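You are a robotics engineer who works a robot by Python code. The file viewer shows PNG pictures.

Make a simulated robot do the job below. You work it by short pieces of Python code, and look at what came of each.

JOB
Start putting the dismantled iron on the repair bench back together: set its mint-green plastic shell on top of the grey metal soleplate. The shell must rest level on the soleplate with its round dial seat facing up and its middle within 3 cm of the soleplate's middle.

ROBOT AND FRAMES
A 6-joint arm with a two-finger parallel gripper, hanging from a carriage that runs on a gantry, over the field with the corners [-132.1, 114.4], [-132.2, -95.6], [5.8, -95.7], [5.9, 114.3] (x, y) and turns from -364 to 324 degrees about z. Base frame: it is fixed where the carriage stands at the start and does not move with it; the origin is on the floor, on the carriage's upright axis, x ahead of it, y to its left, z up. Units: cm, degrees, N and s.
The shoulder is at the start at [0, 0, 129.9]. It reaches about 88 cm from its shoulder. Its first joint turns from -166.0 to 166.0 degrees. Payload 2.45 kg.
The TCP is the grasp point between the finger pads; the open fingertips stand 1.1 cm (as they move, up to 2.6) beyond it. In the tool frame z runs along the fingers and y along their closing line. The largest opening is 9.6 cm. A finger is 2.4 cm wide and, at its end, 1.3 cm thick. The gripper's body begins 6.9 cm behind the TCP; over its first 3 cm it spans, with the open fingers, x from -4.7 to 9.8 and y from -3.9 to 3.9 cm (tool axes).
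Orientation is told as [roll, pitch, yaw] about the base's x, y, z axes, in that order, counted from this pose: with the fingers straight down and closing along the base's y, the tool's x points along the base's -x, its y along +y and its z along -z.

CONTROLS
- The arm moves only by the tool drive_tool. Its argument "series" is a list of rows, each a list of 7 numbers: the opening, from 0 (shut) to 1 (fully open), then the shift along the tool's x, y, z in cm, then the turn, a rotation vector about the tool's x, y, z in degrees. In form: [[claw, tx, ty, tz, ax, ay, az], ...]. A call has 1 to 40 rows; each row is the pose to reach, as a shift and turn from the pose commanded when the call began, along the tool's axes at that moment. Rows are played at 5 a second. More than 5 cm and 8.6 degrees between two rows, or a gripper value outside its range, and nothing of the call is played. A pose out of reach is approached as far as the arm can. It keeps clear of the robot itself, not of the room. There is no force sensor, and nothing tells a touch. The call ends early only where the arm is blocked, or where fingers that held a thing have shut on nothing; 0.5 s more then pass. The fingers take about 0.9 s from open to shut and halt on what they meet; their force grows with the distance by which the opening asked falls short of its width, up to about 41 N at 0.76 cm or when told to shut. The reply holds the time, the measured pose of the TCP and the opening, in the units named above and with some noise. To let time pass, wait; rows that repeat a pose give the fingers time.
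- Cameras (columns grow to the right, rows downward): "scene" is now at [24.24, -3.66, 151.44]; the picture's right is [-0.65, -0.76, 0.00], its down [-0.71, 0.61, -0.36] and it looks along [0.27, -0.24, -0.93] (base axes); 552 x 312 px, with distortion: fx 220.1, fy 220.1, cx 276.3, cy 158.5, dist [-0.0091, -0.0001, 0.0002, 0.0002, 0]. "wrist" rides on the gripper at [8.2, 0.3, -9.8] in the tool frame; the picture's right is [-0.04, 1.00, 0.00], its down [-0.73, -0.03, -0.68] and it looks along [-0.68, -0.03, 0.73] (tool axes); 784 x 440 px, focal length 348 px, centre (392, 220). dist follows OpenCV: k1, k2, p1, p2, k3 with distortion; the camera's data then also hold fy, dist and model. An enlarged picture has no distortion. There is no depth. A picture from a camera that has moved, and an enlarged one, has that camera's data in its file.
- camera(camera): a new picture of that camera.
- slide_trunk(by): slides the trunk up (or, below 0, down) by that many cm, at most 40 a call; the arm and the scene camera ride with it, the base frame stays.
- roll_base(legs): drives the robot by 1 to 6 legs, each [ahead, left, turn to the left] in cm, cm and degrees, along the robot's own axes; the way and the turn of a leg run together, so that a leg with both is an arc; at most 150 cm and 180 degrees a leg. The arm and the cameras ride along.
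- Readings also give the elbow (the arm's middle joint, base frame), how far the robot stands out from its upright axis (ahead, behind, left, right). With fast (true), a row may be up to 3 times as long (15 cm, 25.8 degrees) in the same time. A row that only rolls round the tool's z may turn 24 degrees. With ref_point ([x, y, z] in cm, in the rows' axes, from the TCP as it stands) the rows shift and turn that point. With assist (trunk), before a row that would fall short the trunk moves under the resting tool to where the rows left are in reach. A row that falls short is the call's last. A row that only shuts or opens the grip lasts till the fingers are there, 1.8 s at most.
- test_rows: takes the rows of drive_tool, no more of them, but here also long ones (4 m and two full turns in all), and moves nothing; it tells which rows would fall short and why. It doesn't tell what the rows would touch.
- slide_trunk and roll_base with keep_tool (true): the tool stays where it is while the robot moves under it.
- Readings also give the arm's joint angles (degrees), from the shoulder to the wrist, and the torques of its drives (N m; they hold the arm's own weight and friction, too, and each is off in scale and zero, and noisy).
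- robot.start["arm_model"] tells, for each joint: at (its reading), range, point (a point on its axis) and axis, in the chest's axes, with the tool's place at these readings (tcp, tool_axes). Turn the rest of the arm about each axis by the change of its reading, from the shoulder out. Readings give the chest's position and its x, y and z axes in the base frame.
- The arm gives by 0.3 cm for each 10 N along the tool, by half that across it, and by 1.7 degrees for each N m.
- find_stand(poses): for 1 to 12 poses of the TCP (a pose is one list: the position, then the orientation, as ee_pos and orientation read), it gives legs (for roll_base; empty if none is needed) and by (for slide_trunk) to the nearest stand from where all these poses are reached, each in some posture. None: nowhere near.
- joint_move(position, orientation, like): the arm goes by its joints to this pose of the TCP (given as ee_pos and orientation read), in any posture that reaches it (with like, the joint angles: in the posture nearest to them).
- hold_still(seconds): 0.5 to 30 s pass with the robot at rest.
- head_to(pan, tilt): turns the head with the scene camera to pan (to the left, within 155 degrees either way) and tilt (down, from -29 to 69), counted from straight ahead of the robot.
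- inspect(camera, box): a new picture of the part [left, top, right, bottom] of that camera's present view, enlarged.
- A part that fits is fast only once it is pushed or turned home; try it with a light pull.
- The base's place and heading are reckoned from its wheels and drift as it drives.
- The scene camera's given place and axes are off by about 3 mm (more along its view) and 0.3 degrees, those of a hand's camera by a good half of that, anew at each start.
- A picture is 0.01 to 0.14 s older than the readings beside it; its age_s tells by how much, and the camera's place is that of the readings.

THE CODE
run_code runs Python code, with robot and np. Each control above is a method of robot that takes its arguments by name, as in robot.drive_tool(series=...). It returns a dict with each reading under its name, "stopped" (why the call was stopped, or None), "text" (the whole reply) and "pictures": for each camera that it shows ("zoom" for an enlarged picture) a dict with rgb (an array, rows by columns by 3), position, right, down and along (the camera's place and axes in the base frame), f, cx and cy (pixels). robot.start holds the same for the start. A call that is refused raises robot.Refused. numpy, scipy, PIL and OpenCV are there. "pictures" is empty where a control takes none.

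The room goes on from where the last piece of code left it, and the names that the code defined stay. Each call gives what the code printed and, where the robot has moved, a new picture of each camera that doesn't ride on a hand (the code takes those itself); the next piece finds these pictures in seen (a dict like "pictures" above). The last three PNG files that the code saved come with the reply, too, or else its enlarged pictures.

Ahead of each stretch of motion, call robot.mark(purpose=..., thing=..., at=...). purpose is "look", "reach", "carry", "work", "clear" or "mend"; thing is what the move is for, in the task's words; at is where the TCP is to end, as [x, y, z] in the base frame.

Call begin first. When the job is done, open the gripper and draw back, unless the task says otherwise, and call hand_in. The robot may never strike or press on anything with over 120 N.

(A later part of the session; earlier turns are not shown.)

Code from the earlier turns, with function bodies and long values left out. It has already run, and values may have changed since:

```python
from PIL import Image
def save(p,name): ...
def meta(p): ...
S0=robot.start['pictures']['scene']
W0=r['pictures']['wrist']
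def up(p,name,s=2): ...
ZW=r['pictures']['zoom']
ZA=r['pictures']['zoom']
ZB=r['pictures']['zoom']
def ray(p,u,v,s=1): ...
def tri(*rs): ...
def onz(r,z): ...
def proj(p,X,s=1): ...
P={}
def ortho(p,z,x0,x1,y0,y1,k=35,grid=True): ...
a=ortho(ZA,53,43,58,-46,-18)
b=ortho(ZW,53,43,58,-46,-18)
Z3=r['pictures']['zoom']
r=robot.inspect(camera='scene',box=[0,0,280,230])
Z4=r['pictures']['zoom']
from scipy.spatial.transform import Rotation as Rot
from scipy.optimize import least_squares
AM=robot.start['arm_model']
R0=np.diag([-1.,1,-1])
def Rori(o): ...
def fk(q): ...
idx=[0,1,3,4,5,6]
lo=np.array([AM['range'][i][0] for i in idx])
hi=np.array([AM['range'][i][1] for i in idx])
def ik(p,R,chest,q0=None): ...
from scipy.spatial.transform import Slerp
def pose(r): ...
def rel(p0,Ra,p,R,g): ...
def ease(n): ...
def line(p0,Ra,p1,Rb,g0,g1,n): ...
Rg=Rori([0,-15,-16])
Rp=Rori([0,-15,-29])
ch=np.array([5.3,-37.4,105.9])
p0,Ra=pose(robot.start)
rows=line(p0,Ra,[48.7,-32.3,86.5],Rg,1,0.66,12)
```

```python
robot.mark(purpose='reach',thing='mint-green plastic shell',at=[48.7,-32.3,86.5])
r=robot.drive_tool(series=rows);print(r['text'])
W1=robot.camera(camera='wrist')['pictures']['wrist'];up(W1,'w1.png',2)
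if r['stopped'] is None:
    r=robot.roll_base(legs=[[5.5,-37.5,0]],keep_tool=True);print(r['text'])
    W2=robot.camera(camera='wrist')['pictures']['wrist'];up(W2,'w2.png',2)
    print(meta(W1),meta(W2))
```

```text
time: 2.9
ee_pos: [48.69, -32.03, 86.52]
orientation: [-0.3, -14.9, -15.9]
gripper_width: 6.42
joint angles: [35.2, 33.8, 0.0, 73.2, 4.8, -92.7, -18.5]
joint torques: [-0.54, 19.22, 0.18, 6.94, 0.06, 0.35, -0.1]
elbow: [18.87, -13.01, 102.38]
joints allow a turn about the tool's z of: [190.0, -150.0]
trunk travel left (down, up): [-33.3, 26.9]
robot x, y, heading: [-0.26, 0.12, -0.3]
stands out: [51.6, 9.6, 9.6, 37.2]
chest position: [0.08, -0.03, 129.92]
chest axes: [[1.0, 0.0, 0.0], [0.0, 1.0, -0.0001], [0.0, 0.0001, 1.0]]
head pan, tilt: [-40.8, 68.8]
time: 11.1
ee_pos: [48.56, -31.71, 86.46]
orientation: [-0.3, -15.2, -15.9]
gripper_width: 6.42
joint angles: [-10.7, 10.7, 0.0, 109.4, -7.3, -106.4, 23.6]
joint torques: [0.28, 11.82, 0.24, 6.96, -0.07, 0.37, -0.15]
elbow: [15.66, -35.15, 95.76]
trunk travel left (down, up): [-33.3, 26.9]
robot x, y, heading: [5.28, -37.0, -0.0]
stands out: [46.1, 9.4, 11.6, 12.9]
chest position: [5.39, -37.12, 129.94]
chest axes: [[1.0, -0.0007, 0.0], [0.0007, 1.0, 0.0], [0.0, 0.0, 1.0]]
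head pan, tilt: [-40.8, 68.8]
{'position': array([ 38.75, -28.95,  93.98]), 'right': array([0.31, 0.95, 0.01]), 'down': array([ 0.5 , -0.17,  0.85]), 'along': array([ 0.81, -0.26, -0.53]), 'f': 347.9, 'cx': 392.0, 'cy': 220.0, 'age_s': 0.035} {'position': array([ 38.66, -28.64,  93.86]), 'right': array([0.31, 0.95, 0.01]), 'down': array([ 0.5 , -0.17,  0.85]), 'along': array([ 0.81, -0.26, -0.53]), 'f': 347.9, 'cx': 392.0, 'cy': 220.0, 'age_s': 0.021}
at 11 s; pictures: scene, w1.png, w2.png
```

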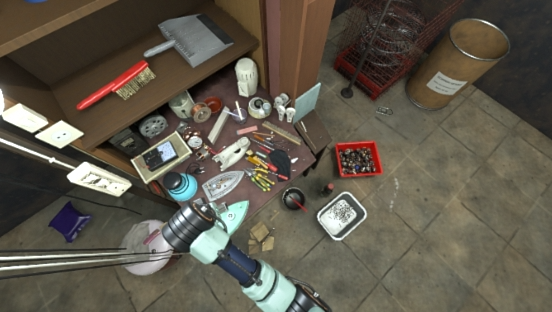

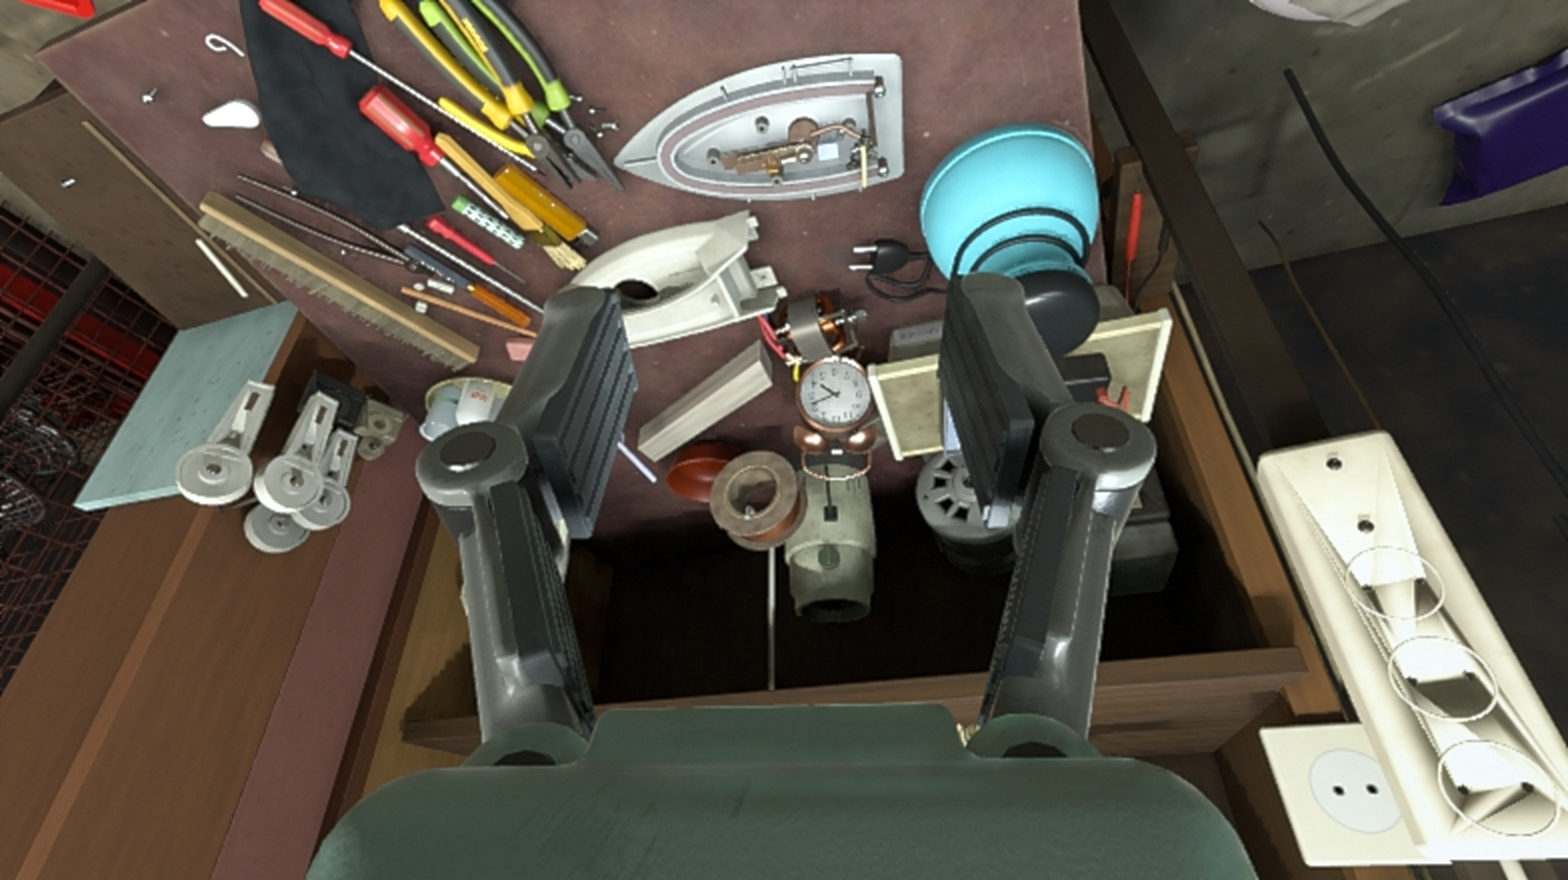

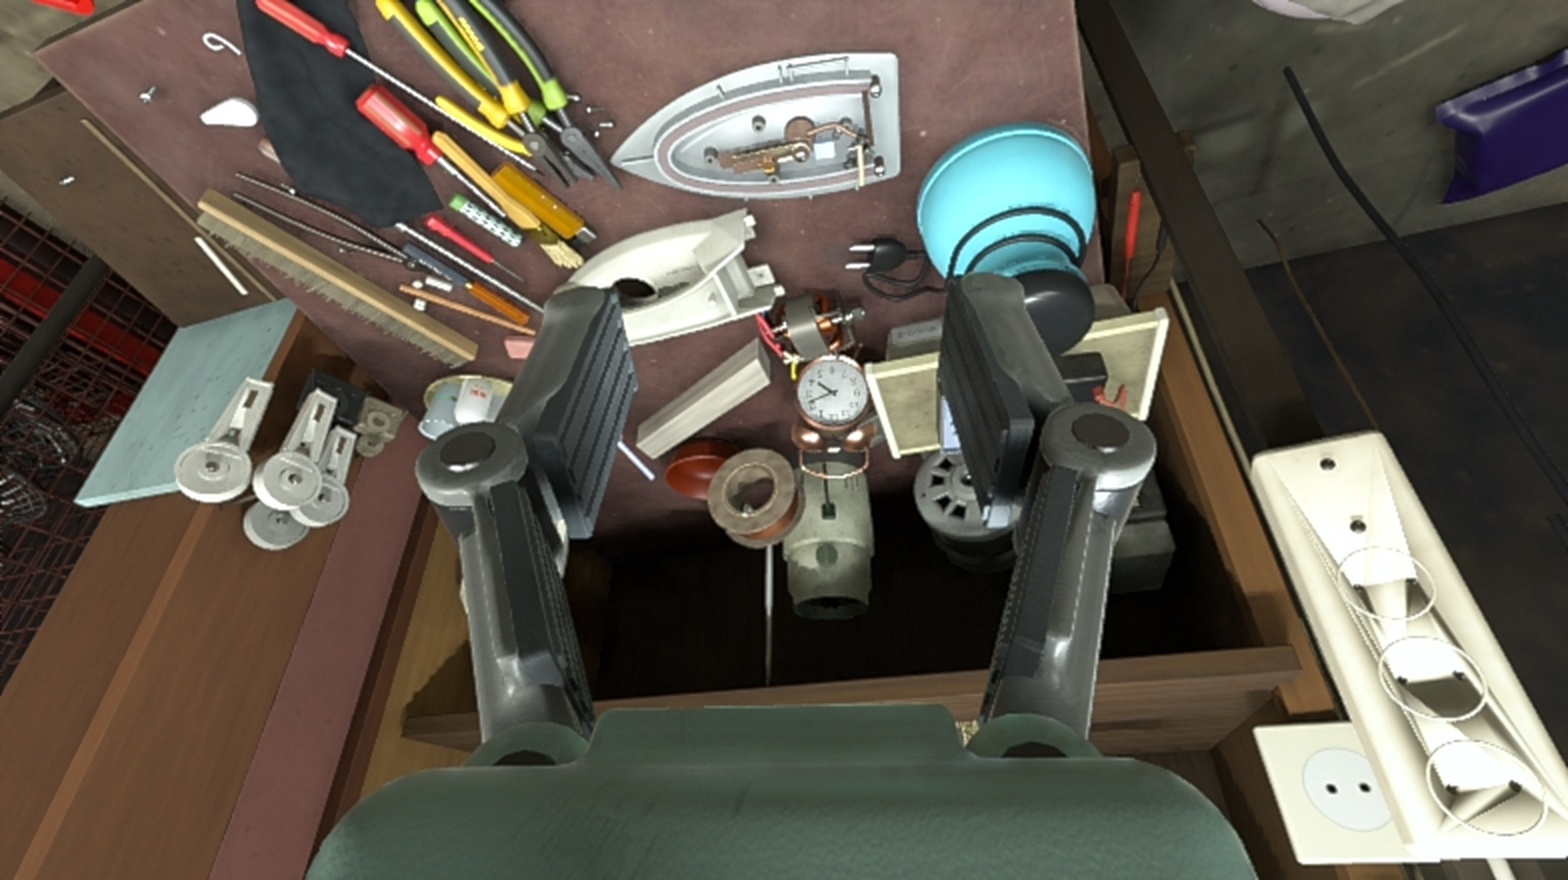

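```python
def insp(cam,box): return robot.inspect(camera=cam,box=box)['pictures']['zoom']
ZW2=insp('wrist',[290,10,470,111]);up(ZW2,'zw2.png')
ZS2=insp('scene',[170,160,300,234]);up(ZS2,'zs2.png',3)
robot.mark(purpose='reach',thing='mint-green plastic shell',at=[48.6,-31.7,62.5])
r=robot.slide_trunk(by=-24);print(r['text'])
r=robot.camera(camera='wrist');W3=r['pictures']['wrist'];up(W3,'w3.png',2);print(meta(W3))
for k in P: print(k,proj(W3,P[k],2),proj(ZW2,P[k],2),proj(ZS2,P[k],3))
```

```text
time: 14.5
ee_pos: [48.7, -31.77, 62.56]
orientation: [-0.3, -15.2, -15.9]
gripper_width: 6.42
joint angles: [-10.6, 10.8, 0.0, 109.4, -7.3, -106.5, 23.6]
joint torques: [0.18, 11.73, 0.27, 6.62, -0.13, 0.37, -0.09]
elbow: [15.51, -35.16, 71.92]
trunk travel left (down, up): [-9.3, 50.9]
robot x, y, heading: [5.28, -37.0, -0.0]
stands out: [46.1, 9.4, 11.6, 12.9]
chest position: [5.45, -37.08, 105.96]
chest axes: [[1.0, -0.0007, 0.0], [0.0007, 1.0, 0.0], [0.0, 0.0, 1.0]]
head pan, tilt: [-40.8, 68.8]
{'position': array([ 38.75, -28.66,  69.82]), 'right': array([0.31, 0.95, 0.01]), 'down': array([ 0.5 , -0.17,  0.85]), 'along': array([ 0.81, -0.26, -0.53]), 'f': 347.9, 'cx': 392.0, 'cy': 220.0, 'age_s': 0.045}
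dial [771.77 220.09] [ 843.89 -674.88] [766.72 719.73]
post [591.03 328.81] [ 367.78 -355.66] [880.83 592.86]
scr_near [1182.66  -56.58] [ 1796.25 -1564.16] [ 581.71 1003.22]
scr_far [1170.46  133.05] [1864.21 -932.35] [491.15 896.49]
term_n [1174.84   30.3 ] [ 1816.33 -1297.21] [548.37 960.43]
term_f [1171.93   76.51] [ 1833.5  -1140.98] [525.82 933.88]
nosebot [499.86 231.91] [  76.59 -445.96] [1003.13  539.46]
rearnear [1203.9  -259.01] [ 1814.54 -2060.73] [ 624.69 1078.02]
tcorner [1256.75 -245.89] [ 1944.73 -2021.48] [ 588.31 1086.43]
stip [542.1  448.59] [105.83 589.61] [943.   160.44]
snear [944.51 352.44] [1366.54  113.95] [506.06 540.73]
sfar [940.8  456.86] [1386.    638.23] [402.76 343.77]
p1 [914.84 401.63] [1278.33  276.86] [514.71 482.39]
p2 [915.03 466.83] [1298.24  632.01] [443.63 343.37]
therm [805.07 461.82] [946.14 562.54] [601.83 324.2 ]
boss_f [678.22 455.98] [544.67 578.86] [763.57 244.8 ]
boss_n [745.4  426.94] [759.14 436.27] [694.72 336.62]
brass [760.6  477.29] [806.48 612.98] [650.84 286.86]
spot [975.13 420.12] [1486.48  464.97] [394.84 428.56]
wiretip [887.9  484.03] [1211.95  688.8 ] [470.32 311.49]
at 15 s; pictures: scene, zw2.png, zs2.png, w3.png
```

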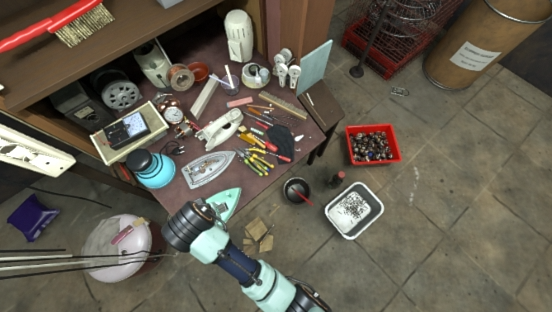

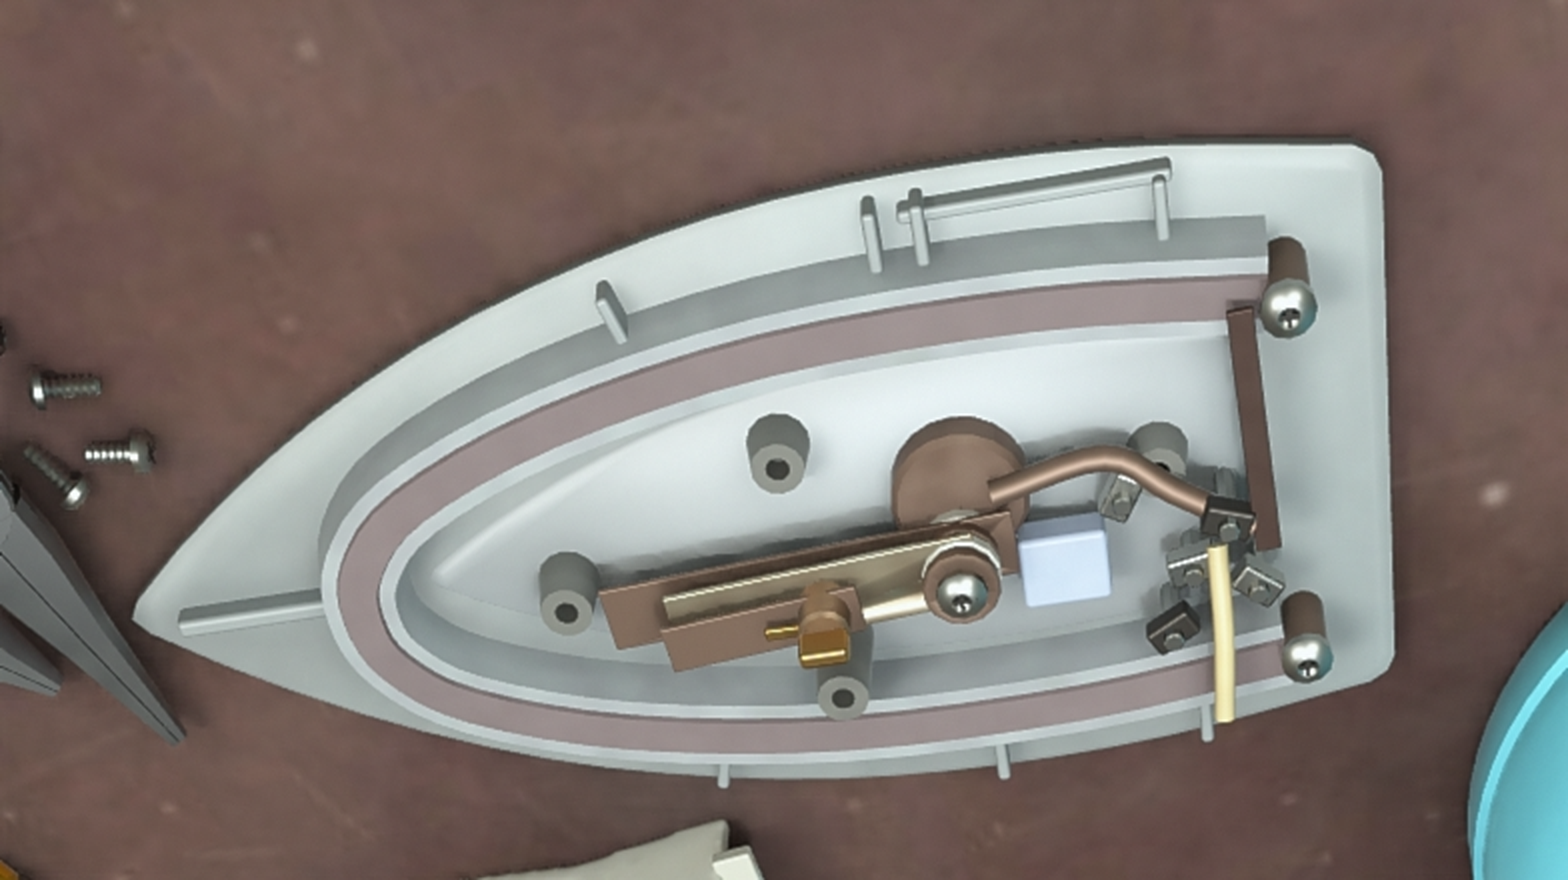

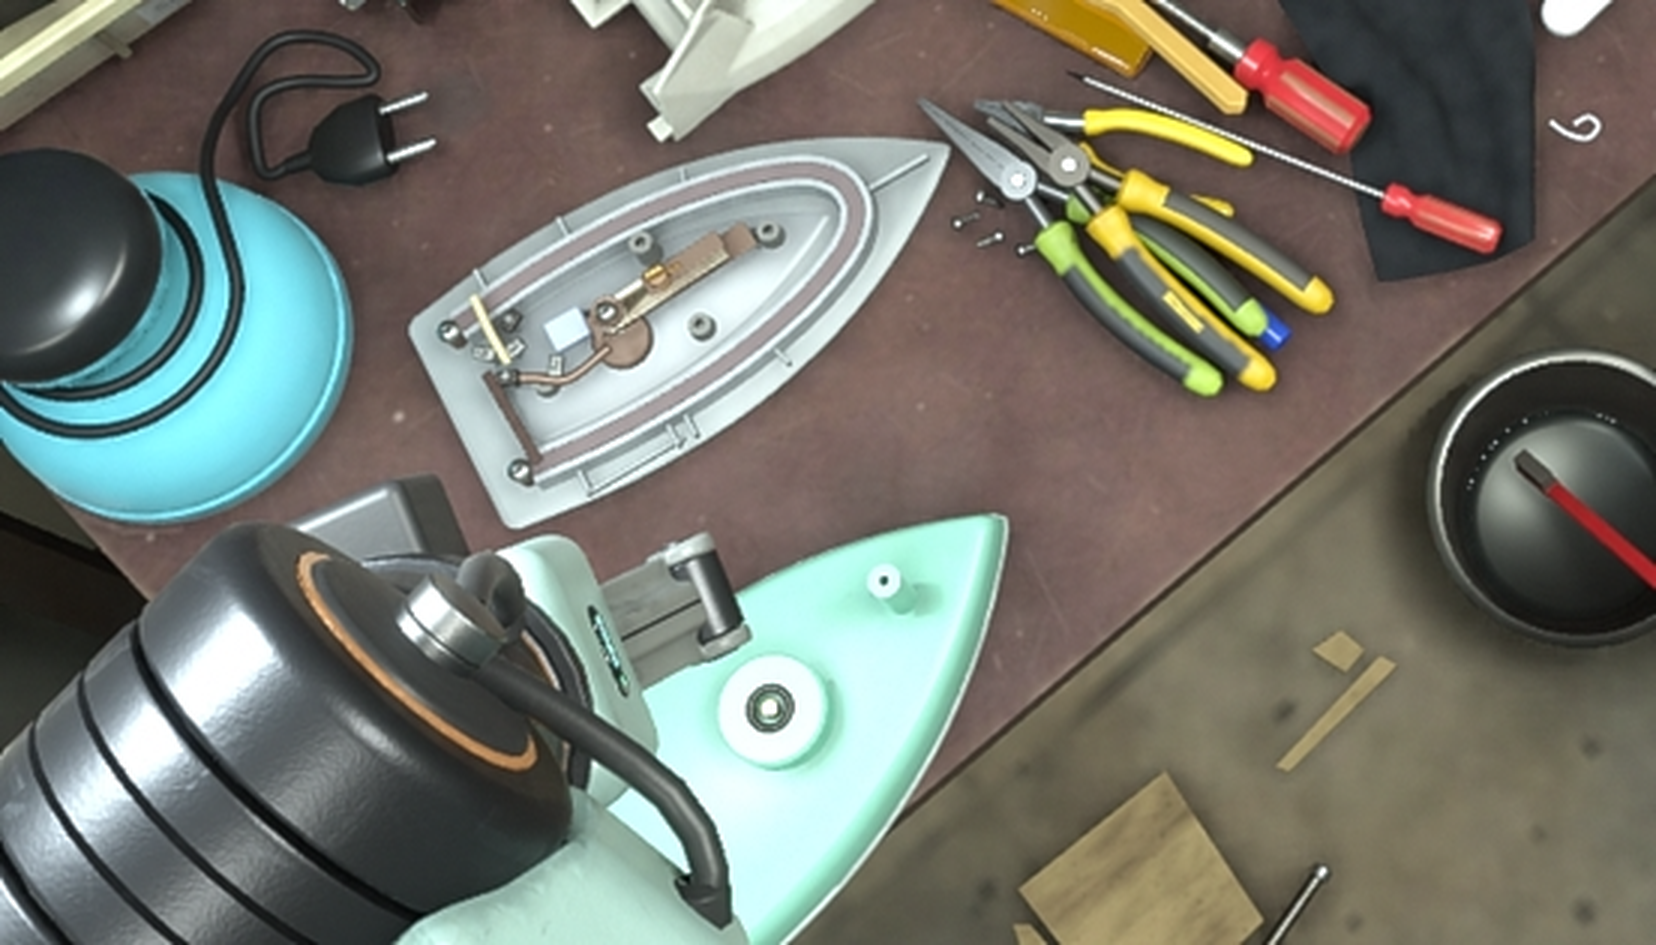

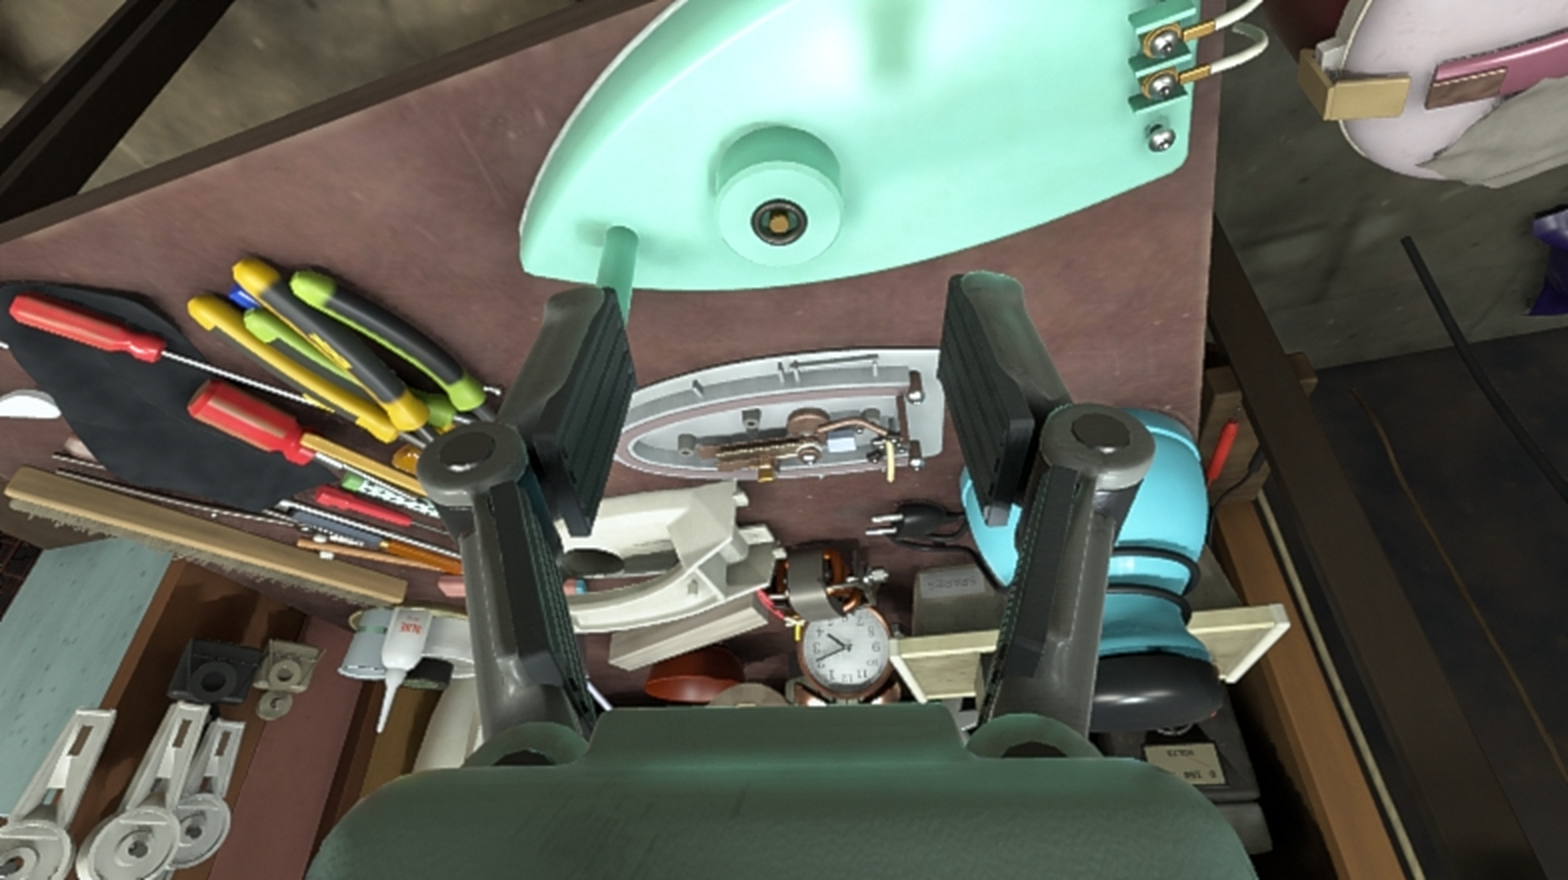

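```python
r3=r
ZW3=insp('wrist',[290,160,490,272]);up(ZW3,'zw3.png')
ZW4=insp('wrist',[250,0,640,219]);up(ZW4,'zw4.png')
ZS3=insp('scene',[140,140,290,225]);up(ZS3,'zs3.png',3)
for z in (ZW3,ZW4,ZS3,ZW2,ZS2): print(meta(z))
```

```text
{'position': array([ 38.75, -28.66,  69.82]), 'right': array([0.31, 0.95, 0.01]), 'down': array([ 0.5 , -0.17,  0.85]), 'along': array([ 0.81, -0.26, -0.53]), 'f': 1363.9, 'cx': 399.8, 'cy': 235.7, 'age_s': 0.045}
{'position': array([ 38.75, -28.66,  69.82]), 'right': array([0.31, 0.95, 0.01]), 'down': array([ 0.5 , -0.17,  0.85]), 'along': array([ 0.81, -0.26, -0.53]), 'f': 699.0, 'cx': 285.5, 'cy': 442.0, 'age_s': 0.045}
{'position': array([ 29.67, -40.78, 127.42]), 'right': array([-0.65, -0.76,  0.  ]), 'down': array([-0.7 ,  0.61, -0.36]), 'along': array([ 0.27, -0.24, -0.93]), 'f': 806.3, 'cx': 501.5, 'cy': 68.9, 'age_s': 0.041}
{'position': array([ 38.66, -28.64,  93.86]), 'right': array([0.31, 0.95, 0.01]), 'down': array([ 0.5 , -0.17,  0.85]), 'along': array([ 0.81, -0.26, -0.53]), 'f': 1515.4, 'cx': 444.3, 'cy': 914.7, 'age_s': 0.021}
{'position': array([ 29.67, -40.77, 151.44]), 'right': array([-0.65, -0.76,  0.  ]), 'down': array([-0.7 ,  0.61, -0.36]), 'along': array([ 0.27, -0.24, -0.93]), 'f': 931.2, 'cx': 451.4, 'cy': -6.2, 'age_s': 0.051}
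at 15 s; pictures: zw3.png, zw4.png, zs3.png
```

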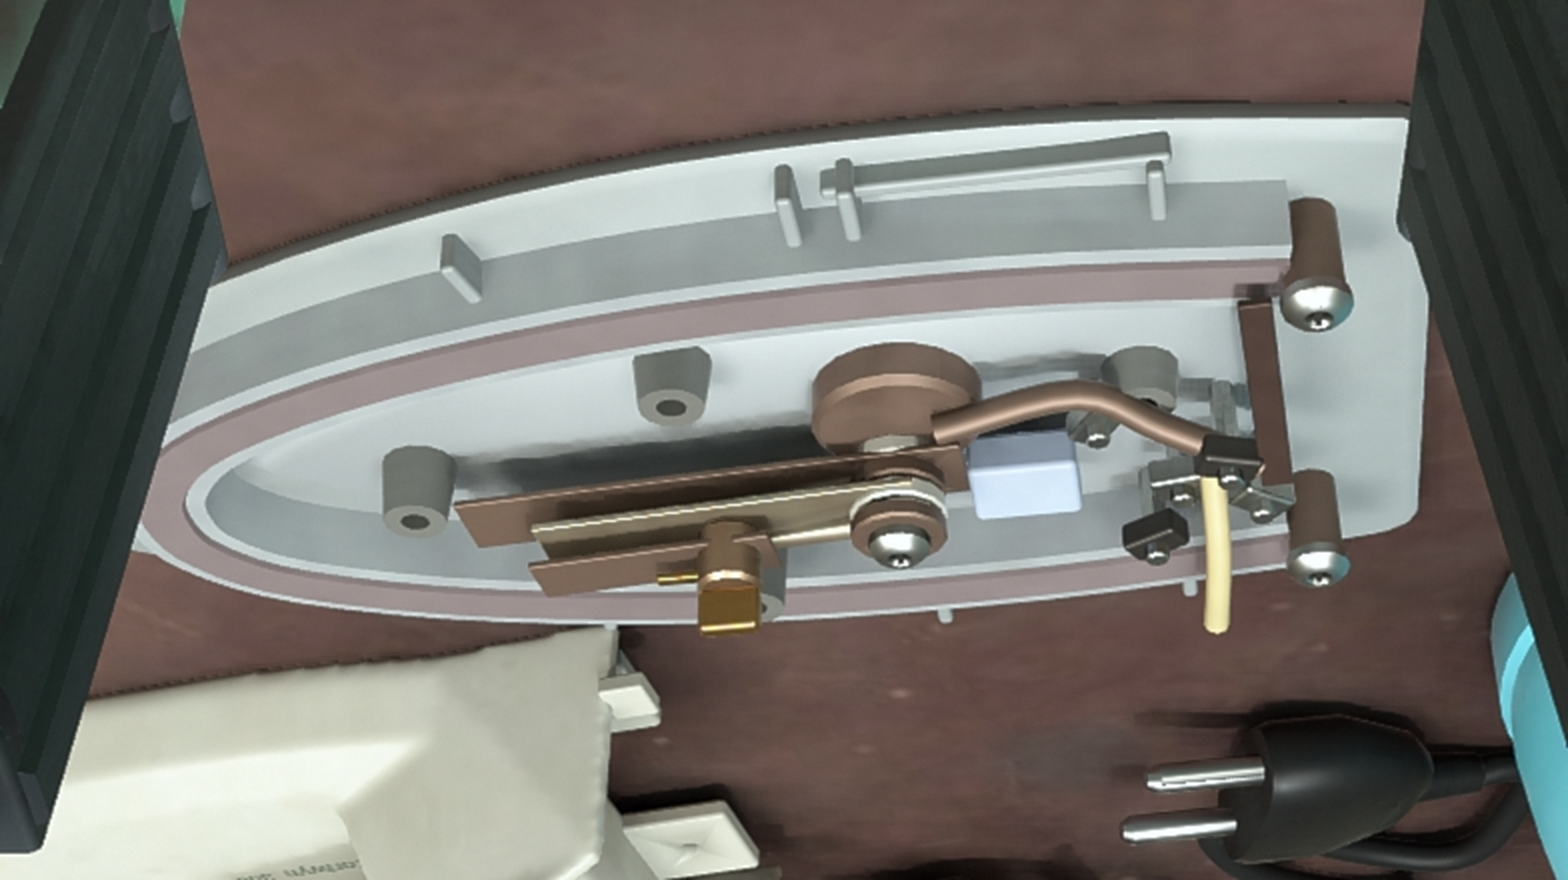

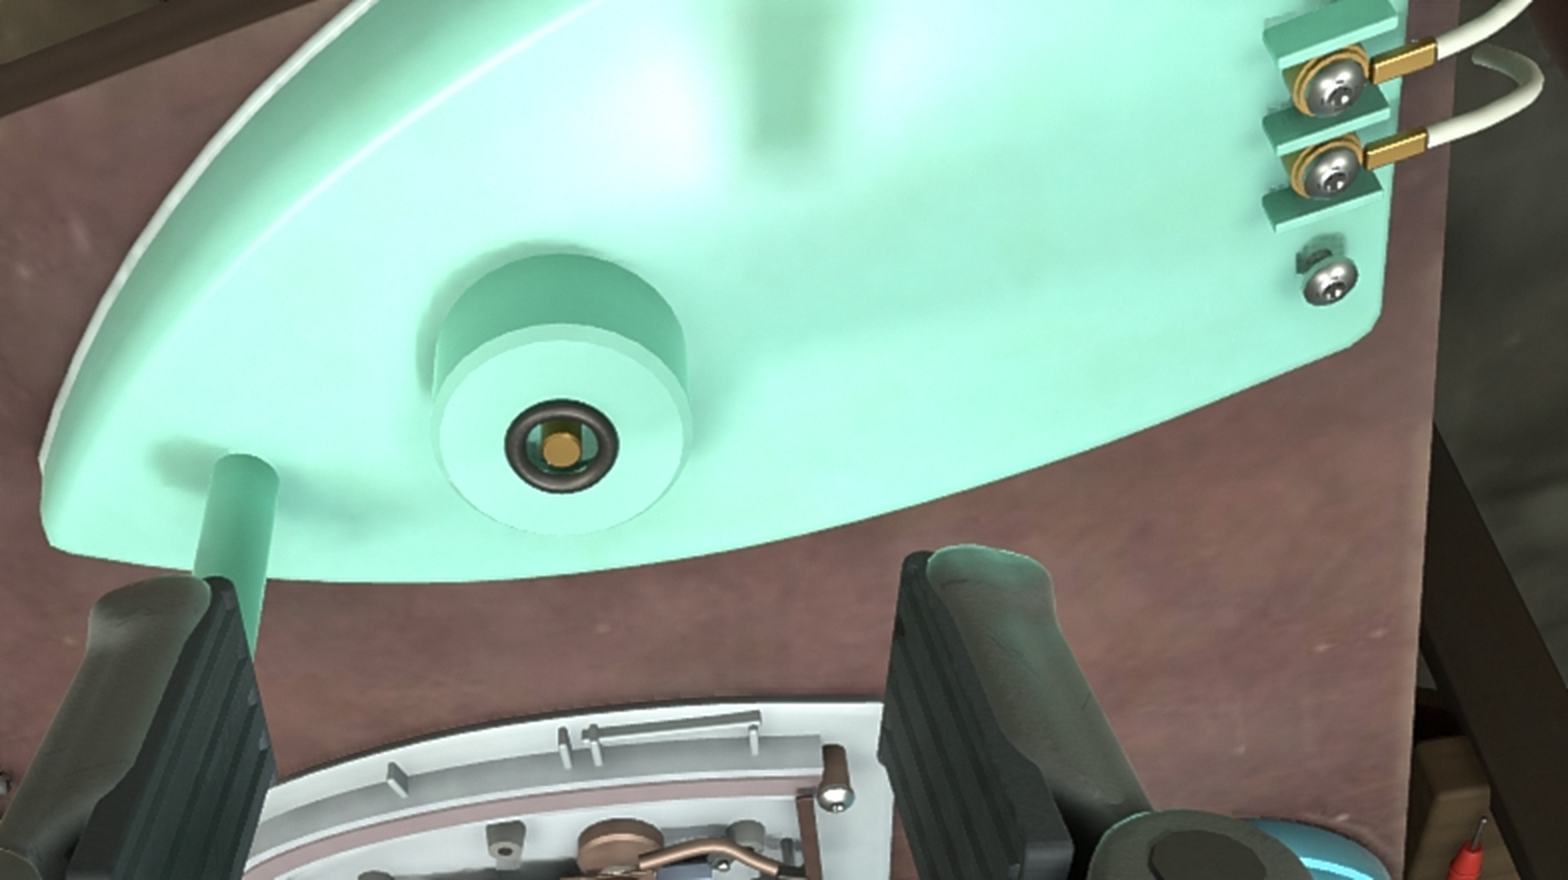

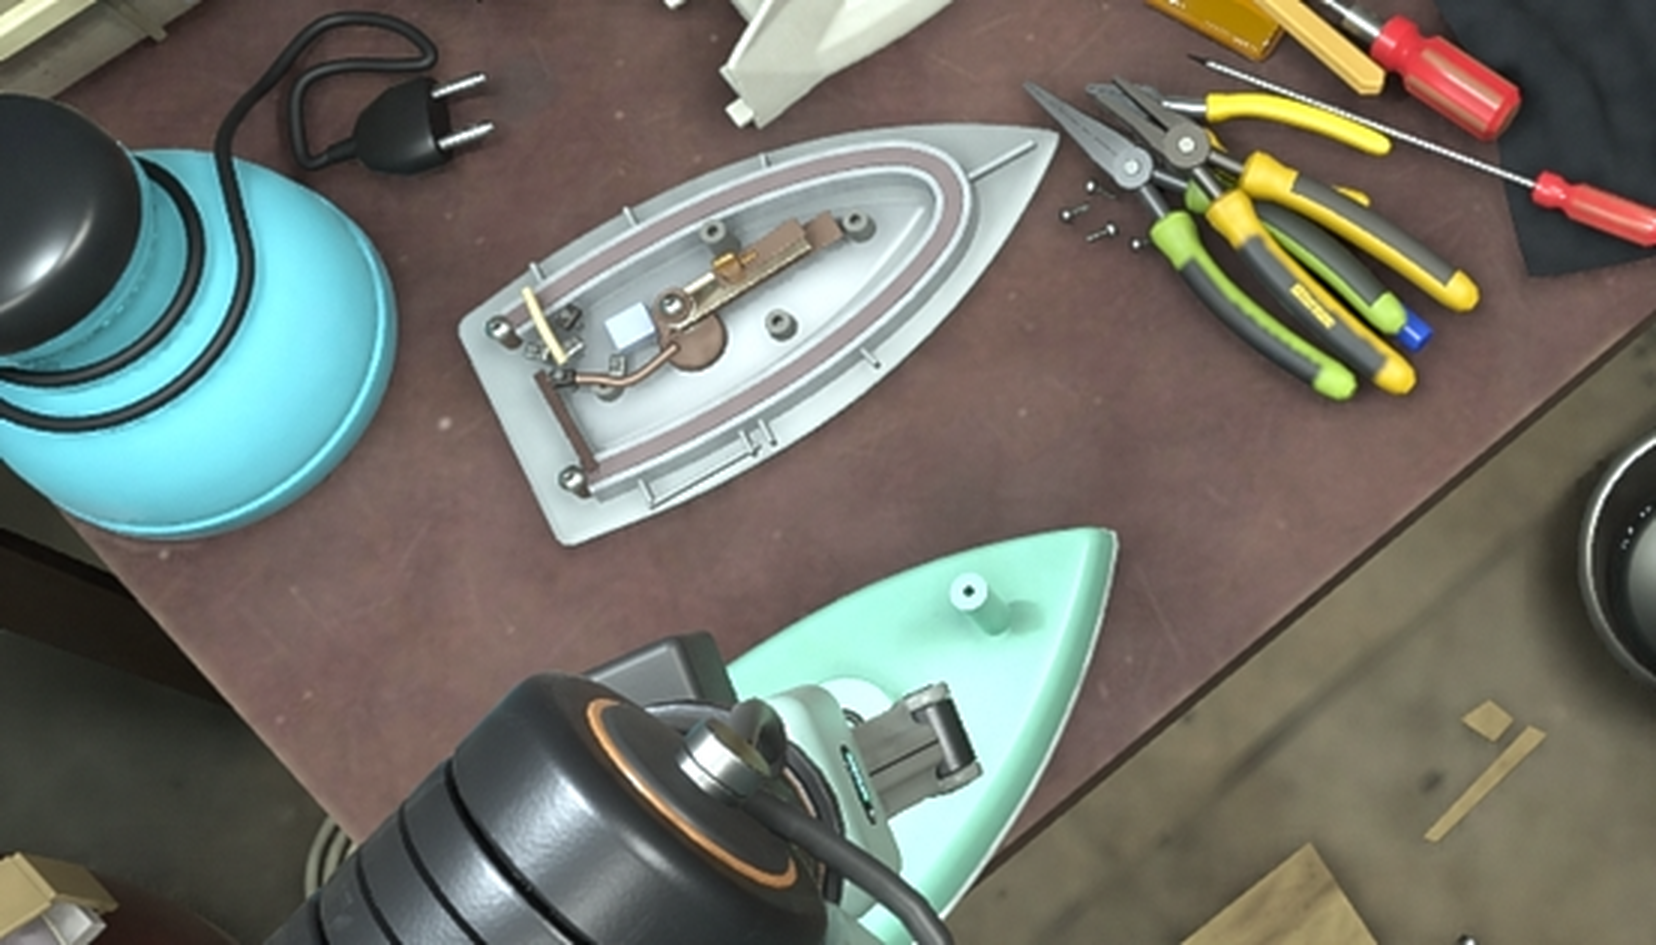

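```python
# obs: (view id, cam, old stand?, picture, scale, {name:(u,v)})
OBS=[
('w0','w',1,ZW,2,{'dial':(785,436),'post':(539,524),'scr_near':(1243,291),'scr_far':(1235,430),'term_n':(1237,350),'term_f':(1235,384),'tcorner':(1316,145),'stip':(161,654),'p1':(862,685),'p2':(827,803),'therm':(652,760),'boss_f':(422,710),'boss_n':(565,677),'spot':(938,730),'brass':(571,785)}),
('s0','s',1,ZA,2,{'dial':(601,238),'post':(710,117),'scr_near':(444,485),'scr_far':(352,396),'term_n':(411,448),'term_f':(388,426),'tcorner':(440,572)}),
('s0','s',1,ZB,2,{'stip':(803,167),'p1':(438,430),'p2':(360,313),'therm':(510,292),'boss_f':(648,233),'boss_n':(590,312),'spot':(311,398),'boss_far':(534,237)}),
('w2','w',0,ZW2,2,{'stip':(133,617),'p1':(1290,318),'p2':(1309,667),'therm':(963,602),'boss_f':(566,612),'boss_n':(777,468),'spot':(1493,493),'boss_far':(843,698),'brass':(825,661),'blue':(1111,595),'rim':(1266,258)}),
('s2','s',0,ZS2,3,{'dial':(770,707),'post':(884,580),'stip':(949,146),'p1':(519,470),'p2':(449,330),'therm':(607,311),'boss_f':(769,232),'boss_n':(700,324),'spot':(399,415),'boss_far':(640,243)}),
('w3','w',0,ZW3,2,{'p1':(1319,320),'p2':(1321,579),'therm':(900,561),'boss_f':(413,521),'boss_n':(671,407),'brass':(729,629),'blue':(1082,508),'rim':(1290,245)}),
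('w3','w',0,ZW4,2,{'dial':(562,450),'scr_far':(1335,290),'term_n':(1342,97),'term_f':(1336,181)}),
('s3','s',0,ZS3,3,{'post':(969,591),'stip':(1059,133),'p1':(570,479),'p2':(497,326),'therm':(673,303),'boss_f':(855,220),'boss_n':(778,319),'spot':(445,423),'boss_far':(712,231)}),
]
def bundle(OBS):
    names=sorted({k for o in OBS for k in o[5]});views=sorted({o[0] for o in OBS})
    X0={k:tri(*[ray(o[3],*o[5][k],o[4]) for o in OBS if k in o[5]])[0] for k in names}
    n=len(names)*3
    def cam(x,o):
        p=dict(o[3]);A=np.stack([p['right'],p['down'],p['along']],1);pos=np.array(p['position'],float)
        m=x[n:n+6] if o[1]=='w' else x[n+6:n+12]
        v=x[n+15+6*views.index(o[0]):][:6]
        pos=pos+A@m[:3]+v[:3];A=Rot.from_rotvec(v[3:],degrees=True).as_matrix()@A@Rot.from_rotvec(m[3:],degrees=True).as_matrix()
        if o[2]:
            d=x[n+12:n+15];Rz=Rot.from_euler('z',d[2],degrees=True).as_matrix();pos=Rz@pos+[d[0],d[1],0];A=Rz@A
        p.update(position=pos,right=A[:,0],down=A[:,1],along=A[:,2]);return p
    def f(x):
        res=[]
        for o in OBS:
            p=cam(x,o)
            for k,uv in o[5].items():
                i=names.index(k);res+=list((proj(p,x[3*i:3*i+3],o[4])-uv)/1.2)
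        res+=list(x[n:n+6]/.17)+list(x[n+6:n+12]/[.3,.3,.5,.3,.3,.3])+list(x[n+12:n+15]/[.5,.5,.4])
        for j in range(len(views)): res+=list(x[n+15+6*j:][:6]/[.05,.05,.05,.08,.08,.08])
        return np.array(res)
    x0=np.r_[np.concatenate([X0[k] for k in names]),np.zeros(15+6*len(views))]
    s=least_squares(f,x0);x=s.x;C=np.sqrt(np.diag(np.linalg.inv(s.jac.T@s.jac)))
    print('cost',s.cost,len(s.fun)-len(x),'wm',x[n:n+6],'sm',x[n+6:n+12],'drift',x[n+12:n+15]);print(dict(zip(views,x[n+15:].reshape(-1,6))))
    Q={k:x[3*i:3*i+3] for i,k in enumerate(names)}
    for i,k in enumerate(names): print(k,Q[k],C[3*i:3*i+3])
    return Q,[cam(x,o) for o in OBS],x[n:n+6],x[n+6:n+12]
Q,CAMS,WM,SM=bundle(OBS)
```

```text
cost 29.609159566353384 90 wm [-0.01 -0.01 -0.01  0.07 -0.07 -0.07] sm [-0.09 -0.09  0.12  0.04 -0.23 -0.12] drift [ 0.14  0.01 -0.09]
{'s0': array([ 0.  ,  0.  ,  0.  , -0.  , -0.02, -0.  ]), 's2': array([-0.  , -0.01,  0.01, -0.02, -0.01,  0.02]), 's3': array([ 0.  ,  0.  , -0.01,  0.03,  0.02, -0.  ]), 'w0': array([-0.  , -0.  , -0.01,  0.03,  0.02,  0.  ]), 'w2': array([-0.01,  0.  , -0.01,  0.01, -0.  ,  0.01]), 'w3': array([ 0.01, -0.  ,  0.02, -0.05,  0.01, -0.03])}
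blue [ 68.81 -34.63  51.35] [0.19 0.18 0.21]
boss_f [ 66.3 -43.   51.4] [0.18 0.18 0.21]
boss_far [ 68.73 -39.13  52.15] [0.19 0.18 0.22]
boss_n [ 65.18 -38.99  51.15] [0.18 0.18 0.21]
brass [ 67.19 -38.9   53.26] [0.19 0.18 0.2 ]
dial [ 51.74 -33.02  53.92] [0.17 0.17 0.2 ]
p1 [ 64.8  -30.93  51.88] [0.18 0.18 0.2 ]
p2 [ 70.73 -31.86  51.87] [0.19 0.18 0.21]
post [ 52.17 -38.6   55.95] [0.17 0.17 0.2 ]
rim [ 64.26 -31.11  51.14] [0.19 0.18 0.21]
scr_far [ 53.4  -22.37  52.73] [0.18 0.17 0.2 ]
scr_near [ 48.63 -22.72  52.67] [0.18 0.17 0.2 ]
spot [ 69.93 -28.55  49.99] [0.19 0.18 0.21]
stip [ 64.88 -50.19  50.32] [0.19 0.18 0.22]
tcorner [ 46.79 -20.87  49.99] [0.19 0.18 0.21]
term_f [ 51.62 -22.6   52.83] [0.18 0.17 0.2 ]
term_n [ 50.46 -22.67  52.84] [0.18 0.17 0.2 ]
therm [ 67.31 -36.69  52.58] [0.18 0.18 0.2 ]
at 15 s; pictures: none, as the robot has not moved
```

```python
cW0,cA,cB,cW2,cS2,cW3,cW4,cS3=CAMS
c=Q['dial'][:2]
def circ(pts,cam,s,r0=None):
    f=lambda x:[np.linalg.norm(onz(ray(cam,*p,s),x[0])[:2]-c)-(x[1] if r0 is None else r0) for p in pts]
    o=least_squares(f,[53,1.8]);return o.x,np.abs(o.fun).max()
print('top',circ([(560,340),(441,440),(563,534),(683,430)],cW4,2))
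print('chamfer',circ([(560,324),(433,420),(692,420),(480,350),(640,348)],cW4,2))
print('base',circ([(560,253),(480,280),(640,279),(441,330),(680,330)],cW4,2))
# fingertip in tool frame
pT,RT=pose(r3)
for uv in ((906,556),(879,755),(231,582),(275,782)):
    o,d=ray(cW4,*uv,2);o=RT.T@(o-pT);d=RT.T@d
    y=3.21*np.sign(d[1]);print(uv,o+d*(y-o[1])/d[1])
a=ortho(cA,50.15,44,59,-46,-18);b=ortho(cS3,50.3,59,76,-53,-25);b2=ortho(cW2,50.3,59,76,-53,-25)
Image.fromarray(np.hstack([a,b,b2])).save('o1.png')
for k in [(1385,250),(1393,600),(133,617),(1365,147),(1380,678)]: print(k,onz(ray(cW2,*k,2),50.3))
for k in [(474,564),(298,390),(783,112)]: print(k,onz(ray(cA,*k,2),50.15))
print(onz(ray(cS3,1116,533,3),50.15),onz(ray(cS2,1007,516,3),50.15))
def hd(a,b): return np.degrees(np.arctan2(b[1]-a[1],b[0]-a[0]))
print(hd((Q['scr_far']+Q['scr_near'])/2,Q['post']),hd((Q['p1']+Q['p2'])/2,Q['stip']),hd(Q['p1'],Q['p2']))
```

```text
top (array([53.78,  1.74]), np.float64(0.008693475225463043))
chamfer (array([53.65,  1.87]), np.float64(0.024209977588012466))
base (array([52.07,  1.86]), np.float64(0.03174276654758357))
Traceback (most recent call last):
  File "code12", line 11, in <module>
    pT,RT=pose(r3)
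          ~~~~^^^^
  File "code7", line 4, in pose
    def pose(r): return np.array(r['ee_pos'],float),Rori(r['orientation'])
                                 ~^^^^^^^^^^
KeyError: 'ee_pos'
at 15 s; pictures: none, as the robot has not moved
```

```python
pT,RT=np.array([48.7,-31.77,62.56]),Rori([-0.3,-15.2,-15.9])
print('cam in tool',RT.T@(W3['position']-pT), R0.T@(W0['position']-np.array(robot.start['ee_pos'])))
for uv in ((906,556),(879,755),(231,582),(275,782)):
    o,d=ray(cW4,*uv,2);o=RT.T@(o-pT);d=RT.T@d
    y=3.21*np.sign(d[1]);print(uv,o+d*(y-o[1])/d[1])
a=ortho(cA,50.15,44,59,-46,-18);b=ortho(cS3,50.3,59,76,-53,-25);b2=ortho(cW2,50.3,59,76,-53,-25)
Image.fromarray(np.hstack([a,b,b2])).save('o1.png')
for k in [(1385,250),(1393,600),(133,617),(1365,147),(1380,678)]: print(k,onz(ray(cW2,*k,2),50.3))
for k in [(474,564),(298,390),(783,112)]: print(k,onz(ray(cA,*k,2),50.15))
print(onz(ray(cS3,1116,533,3),50.15),onz(ray(cS2,1007,516,3),50.15))
def hd(a,b): return np.degrees(np.arctan2(b[1]-a[1],b[0]-a[0]))
print(hd((Q['scr_far']+Q['scr_near'])/2,Q['post']),hd((Q['p1']+Q['p2'])/2,Q['stip']),hd(Q['p1'],Q['p2']))
```

```text
cam in tool [ 8.15  0.21 -9.74] [ 8.19  0.5  -9.76]
(906, 556) [1.02 3.21 2.61]
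(879, 755) [-1.43  3.21  2.6 ]
(231, 582) [ 1.6  -3.21  1.56]
(275, 782) [-0.68 -3.21  1.48]
(1385, 250) [ 65.2  -29.46  50.3 ]
(1393, 600) [ 71.11 -30.41  50.3 ]
(133, 617) [ 64.87 -50.19  50.3 ]
(1365, 147) [ 63.6  -29.46  50.3 ]
(1380, 678) [ 72.53 -30.88  50.3 ]
(474, 564) [ 46.22 -22.05  50.15]
(298, 390) [ 55.64 -21.45  50.15]
(783, 112) [ 52.15 -43.03  50.15]
[ 52.41 -43.16  50.15] [ 52.46 -43.22  50.15]
-85.89832094640423 -98.72230348886984 -8.907836576741579
at 15 s; pictures: o1.png
```

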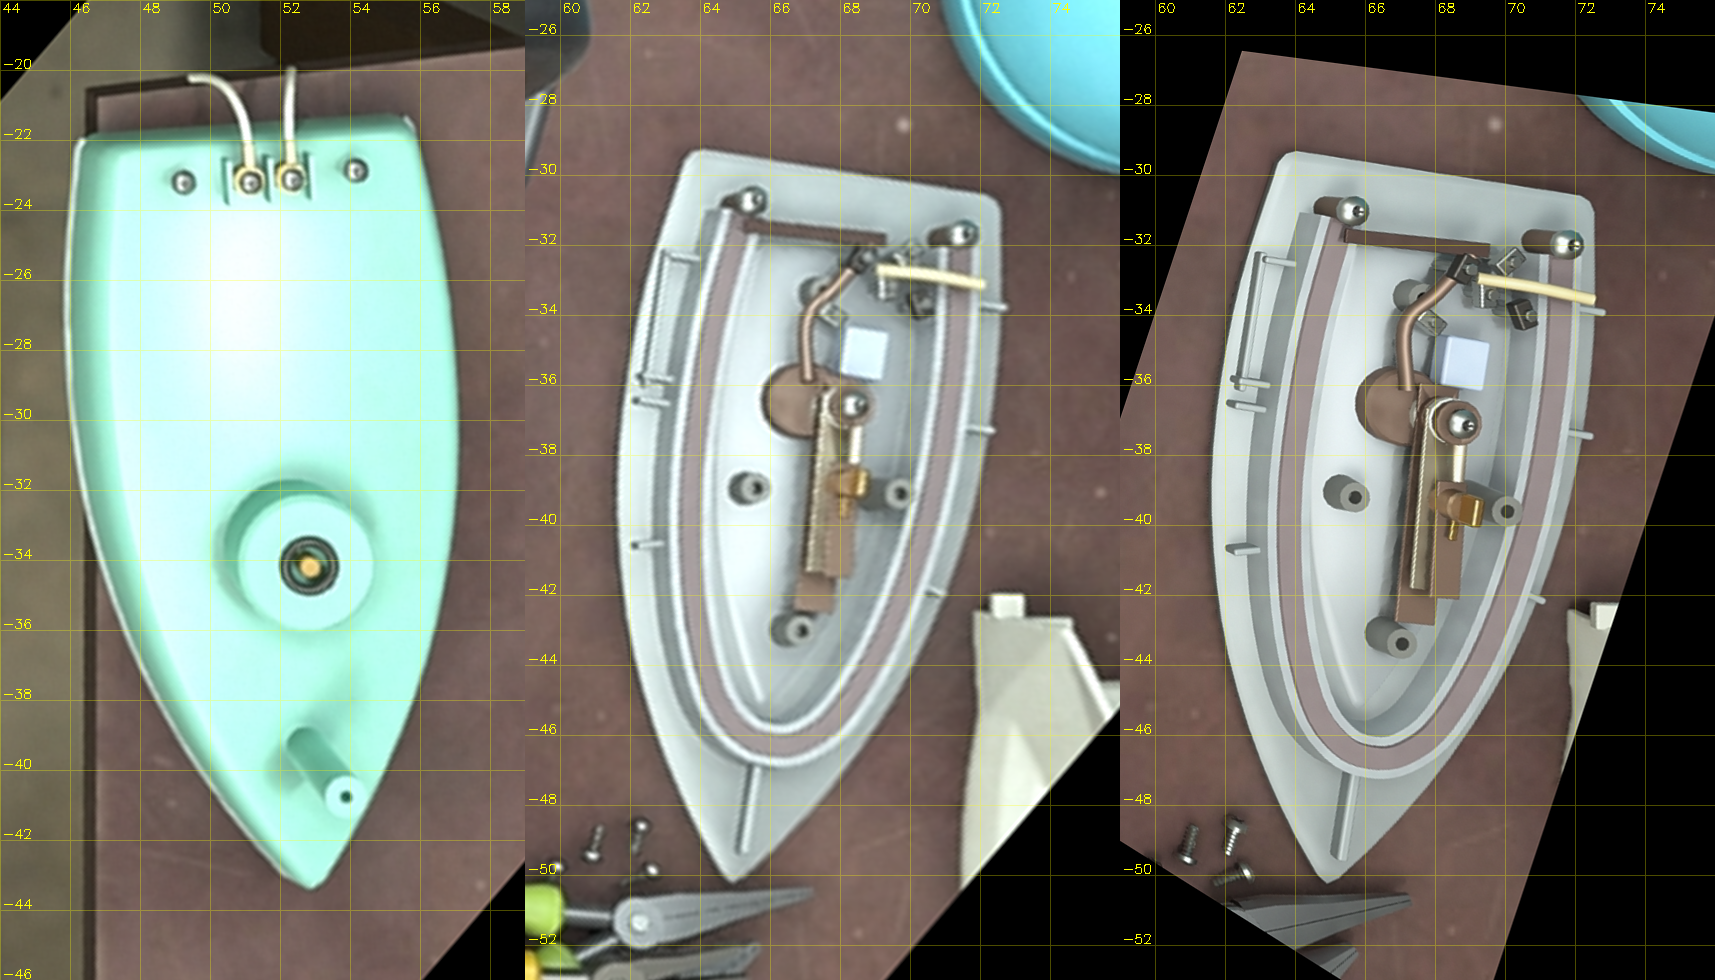

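```python
pC=pT+RT@np.array([-0.03,-0.12,0.03])
G=np.array([51.32,-32.9,55.08])
robot.mark(purpose='reach',thing='mint-green plastic shell',at=G.tolist())
r=robot.drive_tool(series=line(pC,RT,G,Rg,0.66,0.56,7));print(r['text']);r4=r
W4=robot.camera(camera='wrist')['pictures']['wrist'];up(W4,'w4.png',2);print(meta(W4))
for k in ('dial','post','scr_far','term_f','term_n'): print(k,proj(W4,Q[k],2))
```

```text
time: 16.4
ee_pos: [51.29, -32.73, 55.07]
orientation: [0.2, -15.2, -16.0]
gripper_width: 5.41
joint angles: [-8.5, 11.1, 0.0, 94.4, -6.1, -91.6, 23.5]
joint torques: [0.07, 12.52, 0.26, 7.22, -0.1, 0.45, -0.14]
elbow: [15.7, -35.53, 71.6]
joints allow a turn about the tool's z of: [140.0, -190.0]
trunk travel left (down, up): [-9.3, 50.9]
robot x, y, heading: [5.28, -37.0, -0.0]
stands out: [48.6, 9.4, 10.5, 12.9]
chest position: [5.45, -37.08, 105.96]
chest axes: [[1.0, -0.0007, 0.0], [0.0007, 1.0, 0.0], [0.0, 0.0, 1.0]]
head pan, tilt: [-40.8, 68.8]
{'position': array([ 41.31, -29.44,  62.51]), 'right': array([0.31, 0.95, 0.01]), 'down': array([ 0.5 , -0.18,  0.85]), 'along': array([ 0.81, -0.26, -0.53]), 'f': 347.9, 'cx': 392.0, 'cy': 220.0, 'age_s': 0.049}
dial [773.19 370.27]
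post [528.9  512.71]
scr_far [1335.71  258.05]
term_f [1357.42  189.53]
term_n [1378.11  131.93]
at 16 s; pictures: scene, w4.png
```

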